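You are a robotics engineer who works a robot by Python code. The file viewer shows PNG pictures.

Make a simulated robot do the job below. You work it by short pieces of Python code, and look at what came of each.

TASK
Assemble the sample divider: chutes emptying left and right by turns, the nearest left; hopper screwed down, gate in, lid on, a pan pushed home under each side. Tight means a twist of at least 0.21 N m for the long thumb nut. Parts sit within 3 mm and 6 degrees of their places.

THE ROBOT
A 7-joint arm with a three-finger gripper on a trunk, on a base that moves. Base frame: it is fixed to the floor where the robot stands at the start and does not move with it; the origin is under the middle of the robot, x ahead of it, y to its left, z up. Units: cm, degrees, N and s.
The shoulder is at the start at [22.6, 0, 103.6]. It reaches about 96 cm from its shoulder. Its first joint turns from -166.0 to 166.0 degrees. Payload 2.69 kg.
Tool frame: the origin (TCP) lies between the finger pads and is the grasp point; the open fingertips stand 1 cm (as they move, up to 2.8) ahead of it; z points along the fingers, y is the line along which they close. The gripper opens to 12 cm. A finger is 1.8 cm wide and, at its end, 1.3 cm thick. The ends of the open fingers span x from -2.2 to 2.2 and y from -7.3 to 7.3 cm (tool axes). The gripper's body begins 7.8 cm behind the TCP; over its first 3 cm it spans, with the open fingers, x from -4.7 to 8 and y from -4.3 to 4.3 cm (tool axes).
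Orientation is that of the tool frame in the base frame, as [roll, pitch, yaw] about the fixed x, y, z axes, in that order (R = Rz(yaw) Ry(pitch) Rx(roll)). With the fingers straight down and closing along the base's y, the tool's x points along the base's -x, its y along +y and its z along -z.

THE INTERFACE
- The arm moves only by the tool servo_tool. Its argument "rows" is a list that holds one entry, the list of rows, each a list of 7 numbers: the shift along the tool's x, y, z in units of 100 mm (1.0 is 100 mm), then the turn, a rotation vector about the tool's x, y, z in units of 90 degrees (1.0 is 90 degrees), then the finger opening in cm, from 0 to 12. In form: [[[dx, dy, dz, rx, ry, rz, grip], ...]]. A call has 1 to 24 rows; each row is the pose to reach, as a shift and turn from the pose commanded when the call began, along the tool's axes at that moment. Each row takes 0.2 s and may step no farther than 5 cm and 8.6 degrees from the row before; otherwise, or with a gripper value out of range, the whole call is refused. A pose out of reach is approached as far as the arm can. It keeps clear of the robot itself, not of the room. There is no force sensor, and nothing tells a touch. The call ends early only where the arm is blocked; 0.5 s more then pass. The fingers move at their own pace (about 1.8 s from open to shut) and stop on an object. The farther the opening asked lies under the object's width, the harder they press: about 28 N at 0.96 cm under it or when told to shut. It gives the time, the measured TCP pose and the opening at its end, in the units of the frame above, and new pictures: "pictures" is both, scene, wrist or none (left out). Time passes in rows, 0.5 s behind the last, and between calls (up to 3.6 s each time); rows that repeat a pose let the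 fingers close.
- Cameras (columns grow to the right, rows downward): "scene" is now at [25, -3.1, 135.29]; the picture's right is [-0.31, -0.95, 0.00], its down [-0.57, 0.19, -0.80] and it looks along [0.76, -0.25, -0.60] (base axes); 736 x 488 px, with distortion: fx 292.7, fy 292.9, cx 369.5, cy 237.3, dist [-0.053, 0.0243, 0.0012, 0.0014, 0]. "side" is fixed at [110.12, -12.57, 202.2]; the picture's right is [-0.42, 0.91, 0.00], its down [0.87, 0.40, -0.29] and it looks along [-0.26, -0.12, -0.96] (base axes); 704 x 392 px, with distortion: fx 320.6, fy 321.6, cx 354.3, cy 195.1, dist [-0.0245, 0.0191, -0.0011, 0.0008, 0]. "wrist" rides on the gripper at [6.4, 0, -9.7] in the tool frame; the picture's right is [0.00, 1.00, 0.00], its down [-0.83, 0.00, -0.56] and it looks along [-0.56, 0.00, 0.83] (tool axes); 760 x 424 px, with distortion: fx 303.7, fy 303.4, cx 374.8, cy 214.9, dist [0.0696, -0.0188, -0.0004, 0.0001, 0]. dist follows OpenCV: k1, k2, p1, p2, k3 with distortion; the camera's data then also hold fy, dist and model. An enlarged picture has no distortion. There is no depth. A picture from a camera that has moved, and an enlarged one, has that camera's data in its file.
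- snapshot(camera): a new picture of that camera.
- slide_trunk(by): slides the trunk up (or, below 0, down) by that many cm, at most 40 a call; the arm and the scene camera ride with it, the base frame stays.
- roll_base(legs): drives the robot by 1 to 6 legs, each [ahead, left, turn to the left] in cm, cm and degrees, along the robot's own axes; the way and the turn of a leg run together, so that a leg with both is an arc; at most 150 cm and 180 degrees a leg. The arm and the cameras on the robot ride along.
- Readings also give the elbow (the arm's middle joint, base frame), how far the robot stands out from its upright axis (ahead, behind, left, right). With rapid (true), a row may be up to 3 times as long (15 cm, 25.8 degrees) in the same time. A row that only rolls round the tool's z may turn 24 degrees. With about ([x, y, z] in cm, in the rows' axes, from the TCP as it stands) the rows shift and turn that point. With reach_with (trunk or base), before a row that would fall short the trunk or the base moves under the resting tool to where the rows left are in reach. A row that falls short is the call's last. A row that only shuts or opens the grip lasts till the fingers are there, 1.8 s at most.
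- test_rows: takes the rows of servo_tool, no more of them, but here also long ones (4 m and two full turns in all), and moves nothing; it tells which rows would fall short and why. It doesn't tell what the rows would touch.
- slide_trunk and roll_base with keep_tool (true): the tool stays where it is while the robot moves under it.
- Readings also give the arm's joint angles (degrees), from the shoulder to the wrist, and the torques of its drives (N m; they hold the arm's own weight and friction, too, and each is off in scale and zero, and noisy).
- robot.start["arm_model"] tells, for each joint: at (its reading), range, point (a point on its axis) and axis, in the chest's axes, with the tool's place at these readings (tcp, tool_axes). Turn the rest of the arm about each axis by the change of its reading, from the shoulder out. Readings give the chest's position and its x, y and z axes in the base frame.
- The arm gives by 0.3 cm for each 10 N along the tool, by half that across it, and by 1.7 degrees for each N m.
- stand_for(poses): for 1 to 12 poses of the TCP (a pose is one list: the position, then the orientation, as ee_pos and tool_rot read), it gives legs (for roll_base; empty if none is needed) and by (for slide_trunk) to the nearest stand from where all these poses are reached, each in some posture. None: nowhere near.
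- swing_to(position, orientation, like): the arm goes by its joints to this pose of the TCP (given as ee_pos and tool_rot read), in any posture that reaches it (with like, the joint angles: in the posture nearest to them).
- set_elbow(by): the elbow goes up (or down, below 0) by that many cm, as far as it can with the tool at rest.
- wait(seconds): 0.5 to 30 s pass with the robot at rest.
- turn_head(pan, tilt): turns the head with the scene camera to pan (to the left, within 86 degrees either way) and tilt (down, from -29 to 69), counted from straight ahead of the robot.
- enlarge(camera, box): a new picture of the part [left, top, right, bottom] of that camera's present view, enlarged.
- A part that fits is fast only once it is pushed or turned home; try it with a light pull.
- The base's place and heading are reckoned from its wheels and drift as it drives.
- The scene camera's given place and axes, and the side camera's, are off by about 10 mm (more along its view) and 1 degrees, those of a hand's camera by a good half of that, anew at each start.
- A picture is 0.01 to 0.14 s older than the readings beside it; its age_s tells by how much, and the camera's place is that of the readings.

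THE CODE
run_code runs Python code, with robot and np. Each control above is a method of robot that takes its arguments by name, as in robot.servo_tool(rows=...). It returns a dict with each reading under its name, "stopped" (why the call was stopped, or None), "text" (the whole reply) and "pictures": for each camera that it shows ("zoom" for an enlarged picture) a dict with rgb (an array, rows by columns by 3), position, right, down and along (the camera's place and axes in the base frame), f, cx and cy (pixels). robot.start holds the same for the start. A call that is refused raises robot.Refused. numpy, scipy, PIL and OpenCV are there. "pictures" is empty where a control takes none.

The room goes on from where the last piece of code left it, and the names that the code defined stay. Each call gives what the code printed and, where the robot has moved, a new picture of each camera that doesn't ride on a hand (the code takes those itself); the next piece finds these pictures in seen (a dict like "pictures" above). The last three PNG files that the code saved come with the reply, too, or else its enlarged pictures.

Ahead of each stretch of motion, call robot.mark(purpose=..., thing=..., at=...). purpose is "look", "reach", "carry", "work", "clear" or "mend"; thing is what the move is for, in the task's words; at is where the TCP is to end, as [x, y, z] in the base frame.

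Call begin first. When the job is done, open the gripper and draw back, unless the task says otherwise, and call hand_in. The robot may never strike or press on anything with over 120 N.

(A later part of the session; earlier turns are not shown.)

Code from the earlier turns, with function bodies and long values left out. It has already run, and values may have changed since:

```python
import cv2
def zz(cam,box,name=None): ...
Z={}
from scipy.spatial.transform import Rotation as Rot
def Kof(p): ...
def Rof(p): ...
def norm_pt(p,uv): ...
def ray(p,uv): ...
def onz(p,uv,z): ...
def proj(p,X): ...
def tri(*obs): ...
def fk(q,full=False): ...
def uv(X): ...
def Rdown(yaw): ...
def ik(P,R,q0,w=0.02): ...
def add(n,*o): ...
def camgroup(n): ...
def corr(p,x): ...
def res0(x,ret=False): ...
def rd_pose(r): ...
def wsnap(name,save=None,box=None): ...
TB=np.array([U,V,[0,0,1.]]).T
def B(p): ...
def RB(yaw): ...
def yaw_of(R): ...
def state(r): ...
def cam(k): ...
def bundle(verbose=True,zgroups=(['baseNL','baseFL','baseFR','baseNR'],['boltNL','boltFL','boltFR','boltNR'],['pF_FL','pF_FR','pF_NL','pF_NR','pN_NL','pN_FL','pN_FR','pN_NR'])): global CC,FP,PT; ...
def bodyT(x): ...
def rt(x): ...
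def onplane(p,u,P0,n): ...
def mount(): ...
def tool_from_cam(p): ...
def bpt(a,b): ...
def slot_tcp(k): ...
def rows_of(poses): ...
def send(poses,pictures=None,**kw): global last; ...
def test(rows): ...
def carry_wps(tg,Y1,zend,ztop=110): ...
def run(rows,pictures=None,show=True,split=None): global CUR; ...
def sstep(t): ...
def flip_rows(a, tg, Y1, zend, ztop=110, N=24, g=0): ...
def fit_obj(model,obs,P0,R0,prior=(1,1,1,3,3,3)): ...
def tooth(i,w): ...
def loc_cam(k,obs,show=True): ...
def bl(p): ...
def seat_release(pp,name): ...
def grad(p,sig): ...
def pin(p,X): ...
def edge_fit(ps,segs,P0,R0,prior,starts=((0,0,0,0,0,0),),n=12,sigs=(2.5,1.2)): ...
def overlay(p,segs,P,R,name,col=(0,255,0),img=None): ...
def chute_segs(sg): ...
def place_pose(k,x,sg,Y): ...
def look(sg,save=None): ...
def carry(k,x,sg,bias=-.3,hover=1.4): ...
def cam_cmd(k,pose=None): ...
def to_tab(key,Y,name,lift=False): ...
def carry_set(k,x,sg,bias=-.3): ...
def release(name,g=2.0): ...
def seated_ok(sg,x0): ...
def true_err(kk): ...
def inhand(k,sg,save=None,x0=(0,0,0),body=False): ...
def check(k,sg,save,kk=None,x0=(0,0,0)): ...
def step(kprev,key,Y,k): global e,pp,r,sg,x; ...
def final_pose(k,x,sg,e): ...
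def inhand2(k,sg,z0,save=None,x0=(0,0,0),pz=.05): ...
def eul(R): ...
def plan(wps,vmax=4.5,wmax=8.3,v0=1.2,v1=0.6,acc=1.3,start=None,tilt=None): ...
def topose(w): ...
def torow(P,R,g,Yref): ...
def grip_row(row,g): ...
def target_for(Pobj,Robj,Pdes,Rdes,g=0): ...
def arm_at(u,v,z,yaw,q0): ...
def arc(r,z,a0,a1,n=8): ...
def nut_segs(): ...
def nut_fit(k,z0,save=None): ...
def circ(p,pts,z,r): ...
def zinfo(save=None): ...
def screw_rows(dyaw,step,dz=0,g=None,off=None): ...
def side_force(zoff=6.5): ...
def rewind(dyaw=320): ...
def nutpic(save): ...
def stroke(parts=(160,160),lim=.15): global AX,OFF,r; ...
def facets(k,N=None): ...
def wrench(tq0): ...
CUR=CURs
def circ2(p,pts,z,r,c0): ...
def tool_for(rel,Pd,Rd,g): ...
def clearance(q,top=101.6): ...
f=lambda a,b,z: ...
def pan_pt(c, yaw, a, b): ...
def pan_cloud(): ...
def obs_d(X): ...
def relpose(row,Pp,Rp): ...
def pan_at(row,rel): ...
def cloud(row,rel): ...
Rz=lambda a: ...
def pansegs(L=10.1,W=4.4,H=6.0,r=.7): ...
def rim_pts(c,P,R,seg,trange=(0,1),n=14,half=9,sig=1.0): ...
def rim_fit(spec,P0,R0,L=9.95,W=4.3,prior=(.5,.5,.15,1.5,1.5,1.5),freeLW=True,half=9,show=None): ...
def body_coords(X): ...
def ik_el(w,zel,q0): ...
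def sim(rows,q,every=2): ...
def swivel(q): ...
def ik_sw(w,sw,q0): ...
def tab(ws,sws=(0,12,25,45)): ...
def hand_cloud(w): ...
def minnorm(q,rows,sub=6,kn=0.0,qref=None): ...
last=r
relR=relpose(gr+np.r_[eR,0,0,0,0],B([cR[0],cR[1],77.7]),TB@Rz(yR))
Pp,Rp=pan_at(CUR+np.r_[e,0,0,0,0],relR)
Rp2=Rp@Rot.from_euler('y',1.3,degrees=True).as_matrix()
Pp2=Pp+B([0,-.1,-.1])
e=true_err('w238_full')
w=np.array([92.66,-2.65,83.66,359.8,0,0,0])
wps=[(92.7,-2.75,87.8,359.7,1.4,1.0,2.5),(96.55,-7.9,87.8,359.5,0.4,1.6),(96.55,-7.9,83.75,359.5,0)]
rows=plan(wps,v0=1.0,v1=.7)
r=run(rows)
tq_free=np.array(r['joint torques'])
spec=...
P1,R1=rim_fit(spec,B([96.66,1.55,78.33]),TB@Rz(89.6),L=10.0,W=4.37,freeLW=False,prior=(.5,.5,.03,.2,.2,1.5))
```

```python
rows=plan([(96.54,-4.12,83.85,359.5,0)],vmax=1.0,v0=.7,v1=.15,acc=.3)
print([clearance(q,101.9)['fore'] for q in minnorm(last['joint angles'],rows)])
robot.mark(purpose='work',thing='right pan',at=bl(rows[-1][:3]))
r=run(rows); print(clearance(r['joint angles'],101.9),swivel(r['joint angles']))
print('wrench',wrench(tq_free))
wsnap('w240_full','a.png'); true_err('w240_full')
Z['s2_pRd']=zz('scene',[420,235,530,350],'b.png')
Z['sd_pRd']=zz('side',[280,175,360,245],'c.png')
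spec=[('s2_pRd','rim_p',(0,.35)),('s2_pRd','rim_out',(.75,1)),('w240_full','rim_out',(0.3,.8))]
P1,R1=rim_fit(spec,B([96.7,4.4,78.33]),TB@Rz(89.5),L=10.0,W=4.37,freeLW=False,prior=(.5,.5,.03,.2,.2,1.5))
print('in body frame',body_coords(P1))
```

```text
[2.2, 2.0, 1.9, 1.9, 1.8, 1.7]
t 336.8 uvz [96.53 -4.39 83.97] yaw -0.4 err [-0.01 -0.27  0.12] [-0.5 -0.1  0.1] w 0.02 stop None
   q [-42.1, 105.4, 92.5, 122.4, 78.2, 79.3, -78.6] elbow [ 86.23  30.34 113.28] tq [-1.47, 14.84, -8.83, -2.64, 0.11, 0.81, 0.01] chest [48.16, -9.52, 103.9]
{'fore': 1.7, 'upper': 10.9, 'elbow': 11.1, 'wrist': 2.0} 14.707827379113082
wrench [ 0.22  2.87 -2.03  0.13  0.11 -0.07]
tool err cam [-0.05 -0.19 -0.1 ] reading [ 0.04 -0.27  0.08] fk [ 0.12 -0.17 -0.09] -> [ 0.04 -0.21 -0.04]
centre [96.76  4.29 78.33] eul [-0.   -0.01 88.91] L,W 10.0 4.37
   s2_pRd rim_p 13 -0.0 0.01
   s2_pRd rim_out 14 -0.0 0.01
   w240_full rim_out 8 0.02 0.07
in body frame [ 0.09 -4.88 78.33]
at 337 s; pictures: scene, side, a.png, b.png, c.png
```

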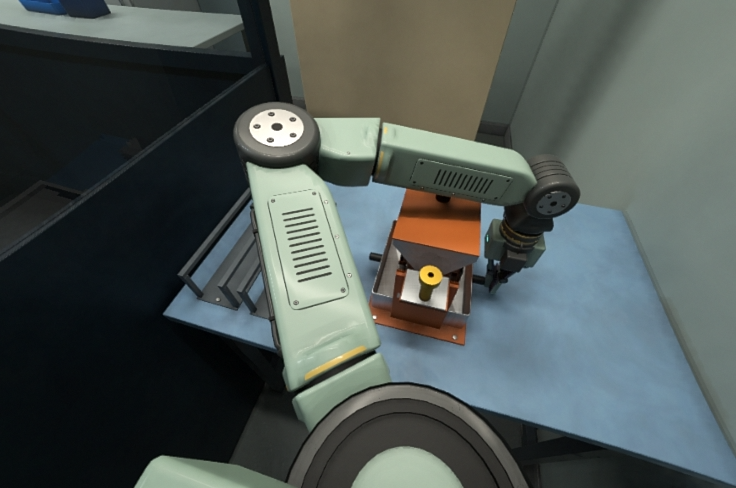

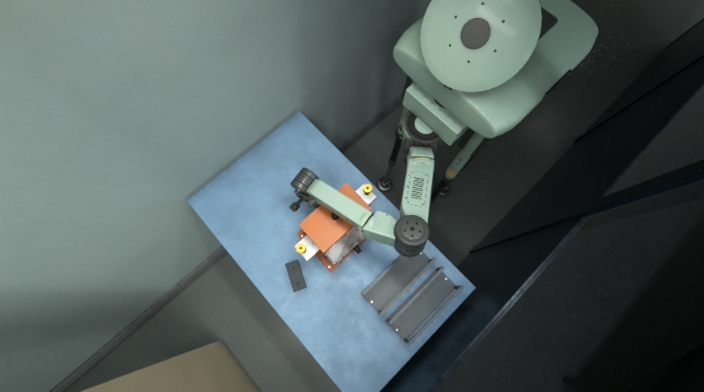

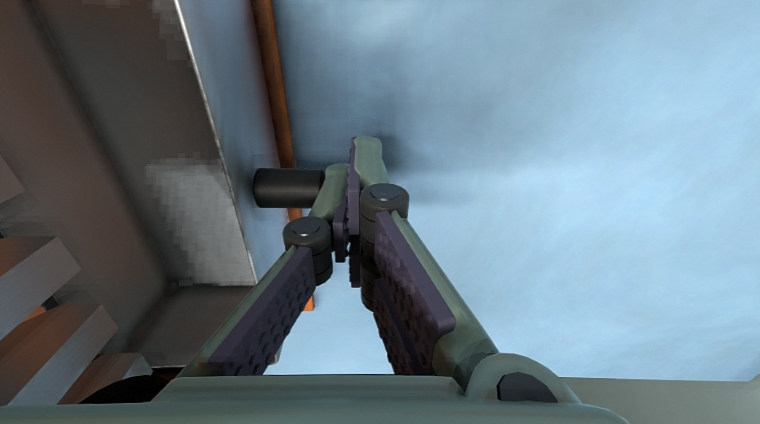

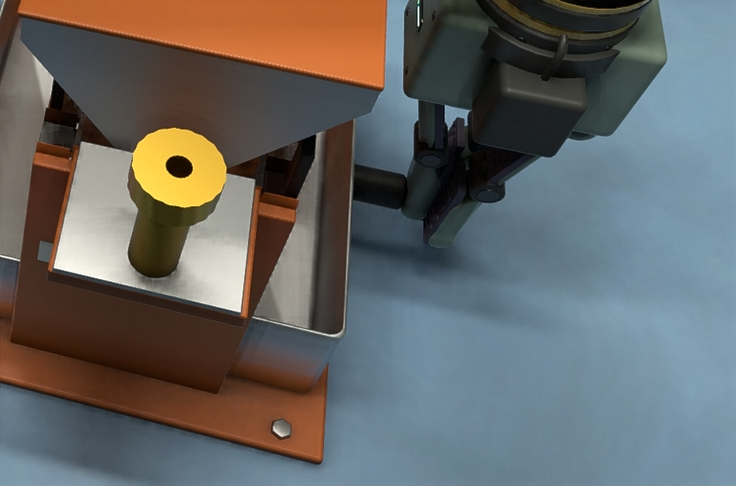

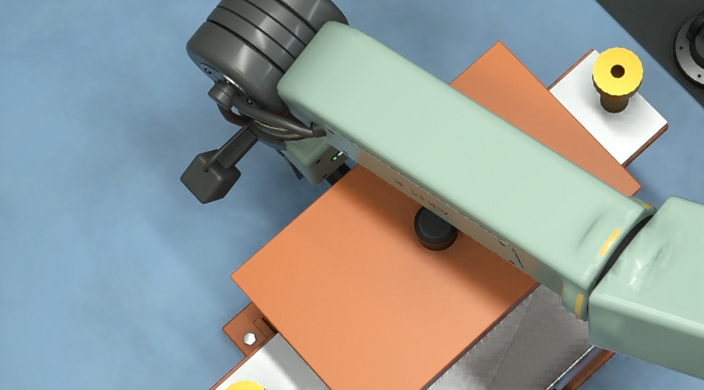

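```python
r=run(np.array([[96.52,-3.87,83.85,359.5,0,0,0]]))
print('wrench',wrench(tq_free))
wsnap('w241_full','a.png'); true_err('w241_full')
Z['s2_pRe']=zz('scene',[420,235,530,350],'b.png')
spec=[('s2_pRe','rim_p',(0,.35)),('s2_pRe','rim_out',(.75,1)),('w241_full','rim_out',(0.3,.8))]
P1,R1=rim_fit(spec,B([96.7,4.4,78.33]),TB@Rz(89.5),L=10.0,W=4.37,freeLW=False,prior=(.5,.5,.03,.2,.2,1.5))
print('in body frame',body_coords(P1))
```

```text
t 337.2 uvz [96.52 -4.36 83.99] yaw -0.4 err [ 0.   -0.49  0.14] [-0.6 -0.1  0.1] w 0.02 stop None
   q [-42.3, 105.4, 92.5, 122.5, 78.2, 79.2, -78.4] elbow [ 86.29  29.8  113.26] tq [-3.33, 15.36, -8.06, -2.78, 0.38, 1.9, 0.03] chest [48.15, -9.54, 103.9]
wrench [ 0.07  7.6  -1.42  0.05  0.02 -0.09]
tool err cam [ 0.23 -0.34 -0.05] reading [ 0.05 -0.49  0.1 ] fk [ 0.12 -0.34 -0.1 ] -> [ 0.13 -0.38 -0.02]
centre [96.74  4.38 78.33] eul [ 0.01  0.   89.45] L,W 10.0 4.37
   s2_pRe rim_p 14 0.01 0.01
   s2_pRe rim_out 14 0.0 0.01
   w241_full rim_out 7 0.01 0.07
in body frame [ 0.07 -4.79 78.33]
at 337 s; pictures: scene, side, a.png, b.png
```

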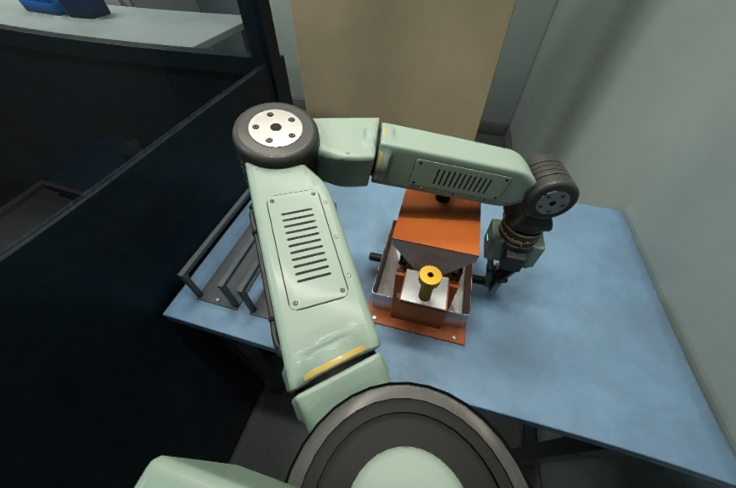

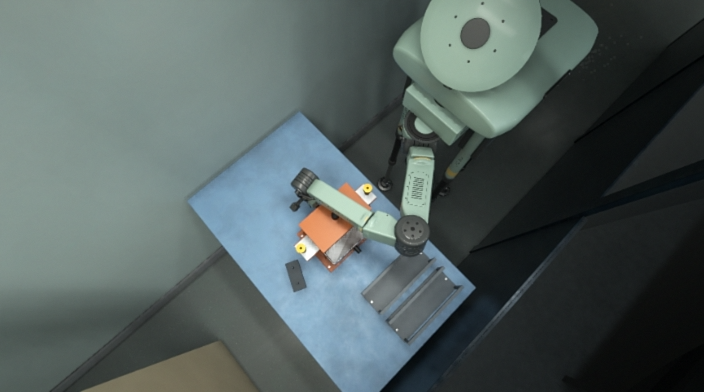

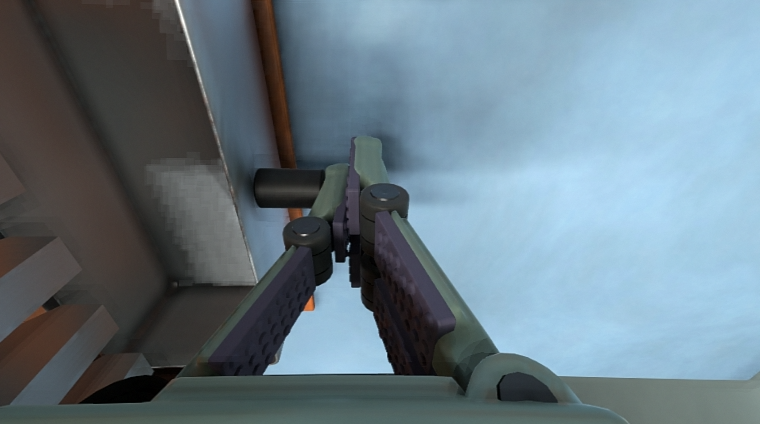

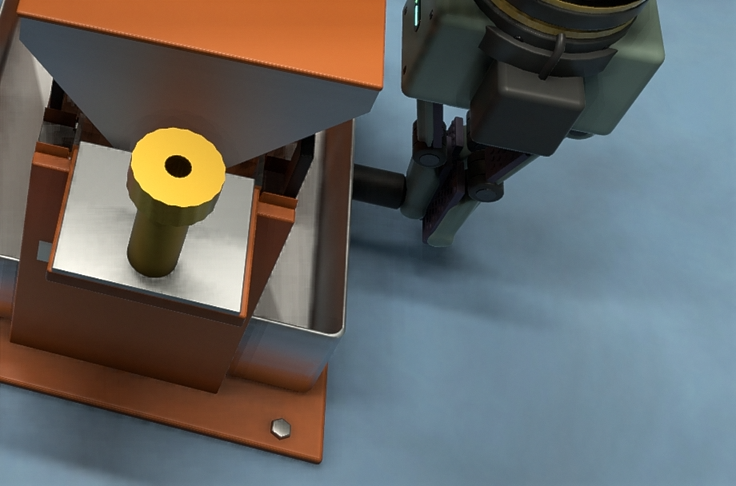

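```python
wps=[(96.45,-7.0,85.2,359.5,0,1.5,2.0),(90,-11,108,359.5,9)]
rows=plan(wps,v0=.8,v1=1.0)
print([min(obs_d(hand_cloud(w)).values()) for w in rows],[min(clearance(q,101.9).values()) for q in minnorm(last['joint angles'],rows)])
print(test(rows))
robot.mark(purpose='clear',thing='right pan',at=bl(rows[-1][:3]))
r=run(rows); print(clearance(r['joint angles'],101.9))
Z['s2_fin']=zz('scene',[345,140,520,355],'a.png')
Z['sd_fin']=zz('side',[280,170,400,280],'b.png')
wsnap('w242_full','c.png')
```

```text
[3.8, 5.5, 6.3, 7.0, 8.0, 8.2, 8.1, 8.3, 8.7] [2.4, 3.6, 5.5, 6.3, 8.3, 11.1, 12.0, 12.2, 12.3]
every row is in reach
t 339.4 uvz [ 89.7  -11.12 108.07] yaw -0.4 err [-0.3  -0.12  0.07] [-0.5 -0.1  0.1] w 8.98 stop None
   q [-32.5, 116.7, 62.4, 110.6, 54.6, 102.9, -88.7] elbow [ 86.57  23.69 121.11] tq [0.56, 12.31, -8.13, -5.76, -0.06, -0.01, 0.08] chest [48.18, -9.54, 103.74]
{'fore': 17.9, 'upper': 10.7, 'elbow': 13.6, 'wrist': 17.3}
at 339 s; pictures: scene, side, a.png, b.png, c.png
```

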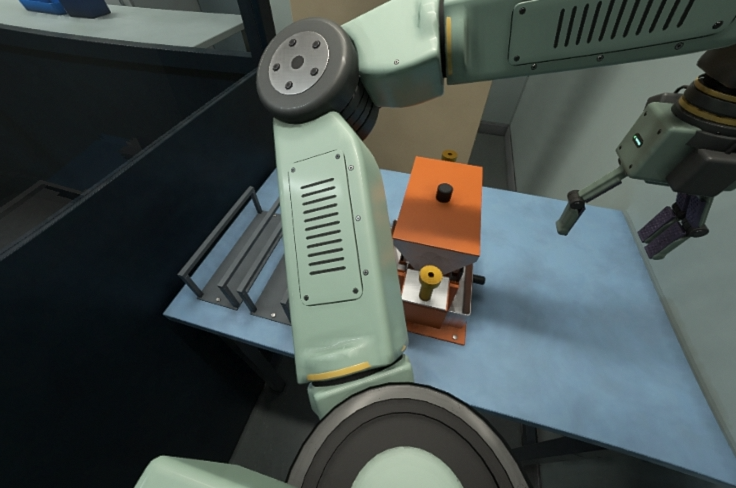

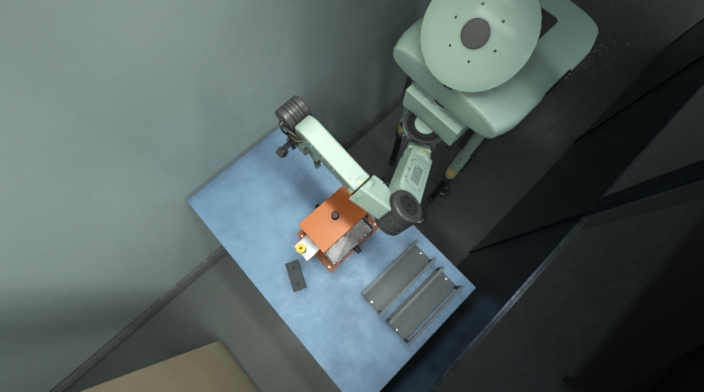

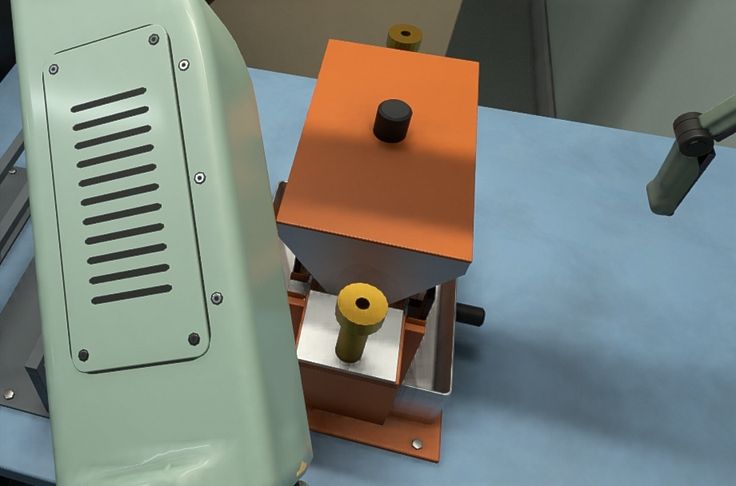

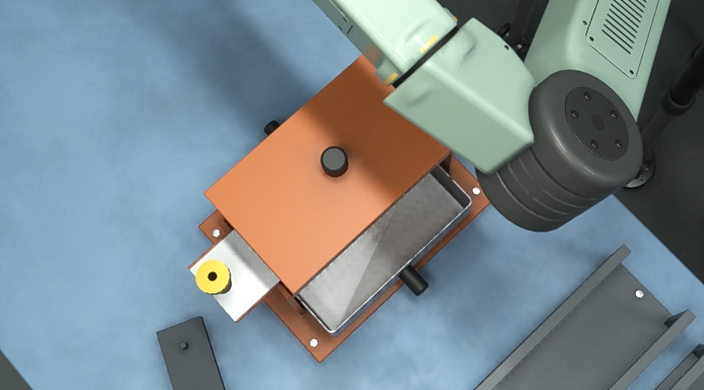

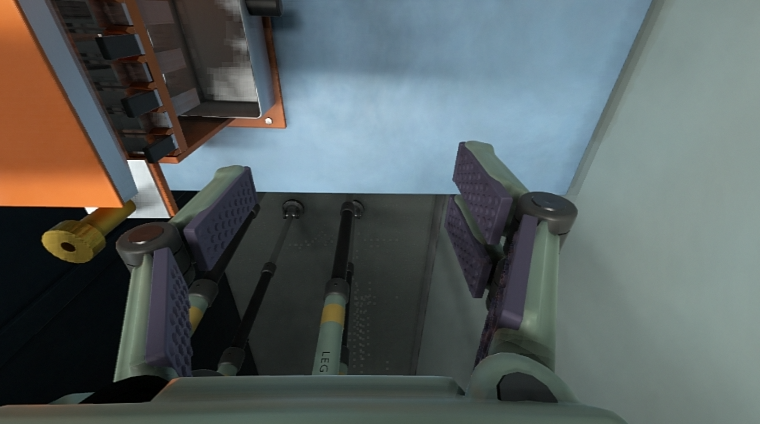

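```python
Z['sd_f2']=zz('side',[322,205,392,275],'a.png')
spec=[('sd_f2','rim_p',(0,.5)),('sd_f2','rim_m',(0,.4)),('sd_f2','rim_out',(0,1))]
P1,R1=rim_fit(spec,B([96.85,13.98,78.33]),TB@Rz(-90.5),L=10.0,W=4.37,freeLW=False,prior=(.5,.5,.03,.2,.2,1.5)); print('left',body_coords(P1))
Z['s2_f2']=zz('scene',[420,235,530,350],'b.png')
spec=[('s2_f2','rim_p',(0,.35)),('s2_f2','rim_out',(.5,1))]
P1,R1=rim_fit(spec,B([96.74,4.38,78.33]),TB@Rz(89.5),L=10.0,W=4.37,freeLW=False,prior=(.5,.5,.03,.2,.2,1.5)); print('right',body_coords(P1))
a=Z['sd_pLf']['rgb'].astype(float).mean(2); b=Z['sd_f2']['rgb'].astype(float).mean(2)
for n,(x0,y0,x1,y1) in dict(knob=(195,25,265,95),lidcorner=(10,70,90,150),lidcorner2=(135,225,205,290),nut=(0,200,80,280),handle=(320,210,390,280)).items():
    print(n,np.round(cv2.phaseCorrelate(a[y0:y1,x0:x1].copy(),b[y0:y1,x0:x1].copy(),cv2.createHanningWindow((x1-x0,y1-y0),cv2.CV_64F))[0],2))
Z['s2_f3']=zz('scene',[385,145,495,275],'c.png')
```

```text
centre [96.86 13.98 78.33] eul [ -0.01   0.   -90.58] L,W 10.0 4.37
   sd_f2 rim_p 14 0.01 0.01
   sd_f2 rim_m 14 -0.02 0.01
   sd_f2 rim_out 14 0.0 0.01
left [ 0.1   4.81 78.33]
centre [96.76  4.35 78.33] eul [ 0.   -0.   89.44] L,W 10.0 4.37
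   s2_f2 rim_p 14 -0.0 0.01
   s2_f2 rim_out 13 -0.0 0.01
right [ 0.08 -4.82 78.33]
knob [0.01 0.07]
lidcorner [-0.04  0.19]
lidcorner2 [-0.18  0.09]
nut [-0.03 -0.03]
handle [-0.05  0.16]
at 339 s; pictures: a.png, b.png, c.png
```

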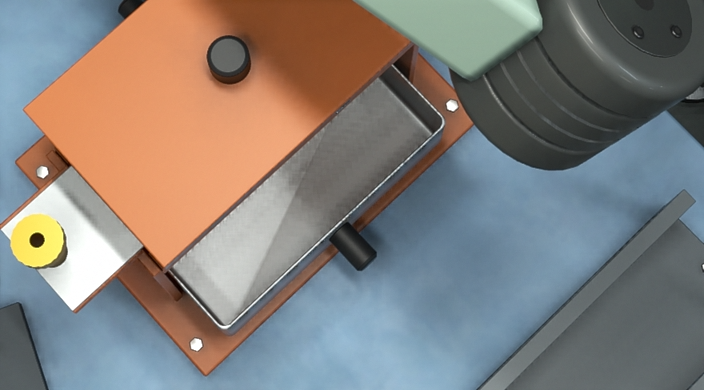

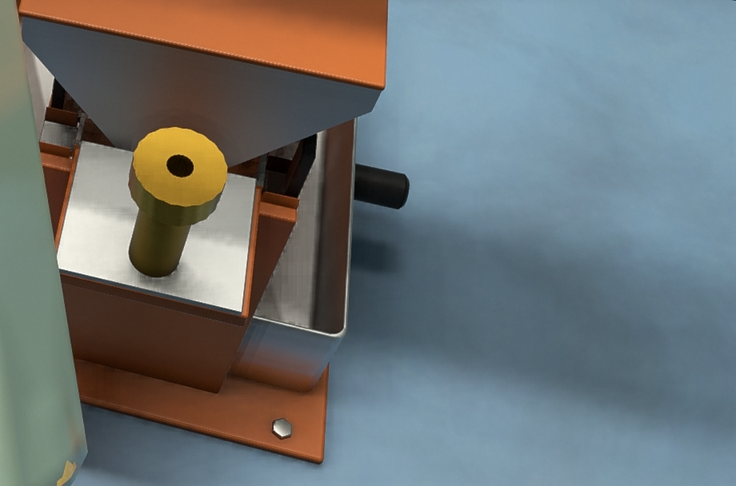

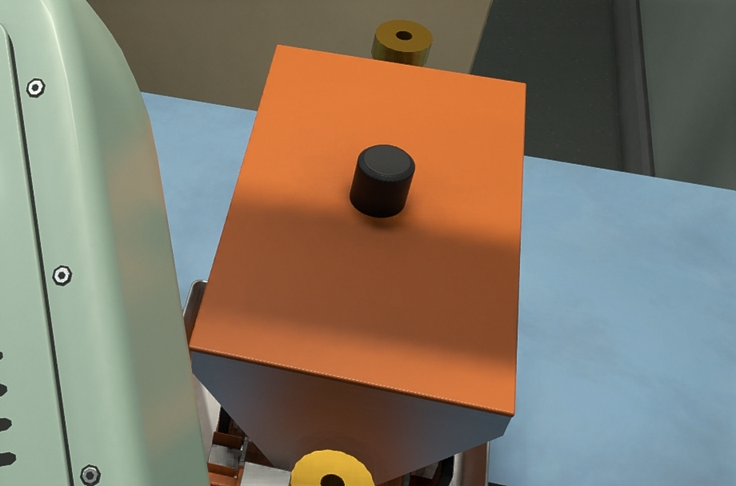

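Request:
hand_in()

```text
Handed in.
```

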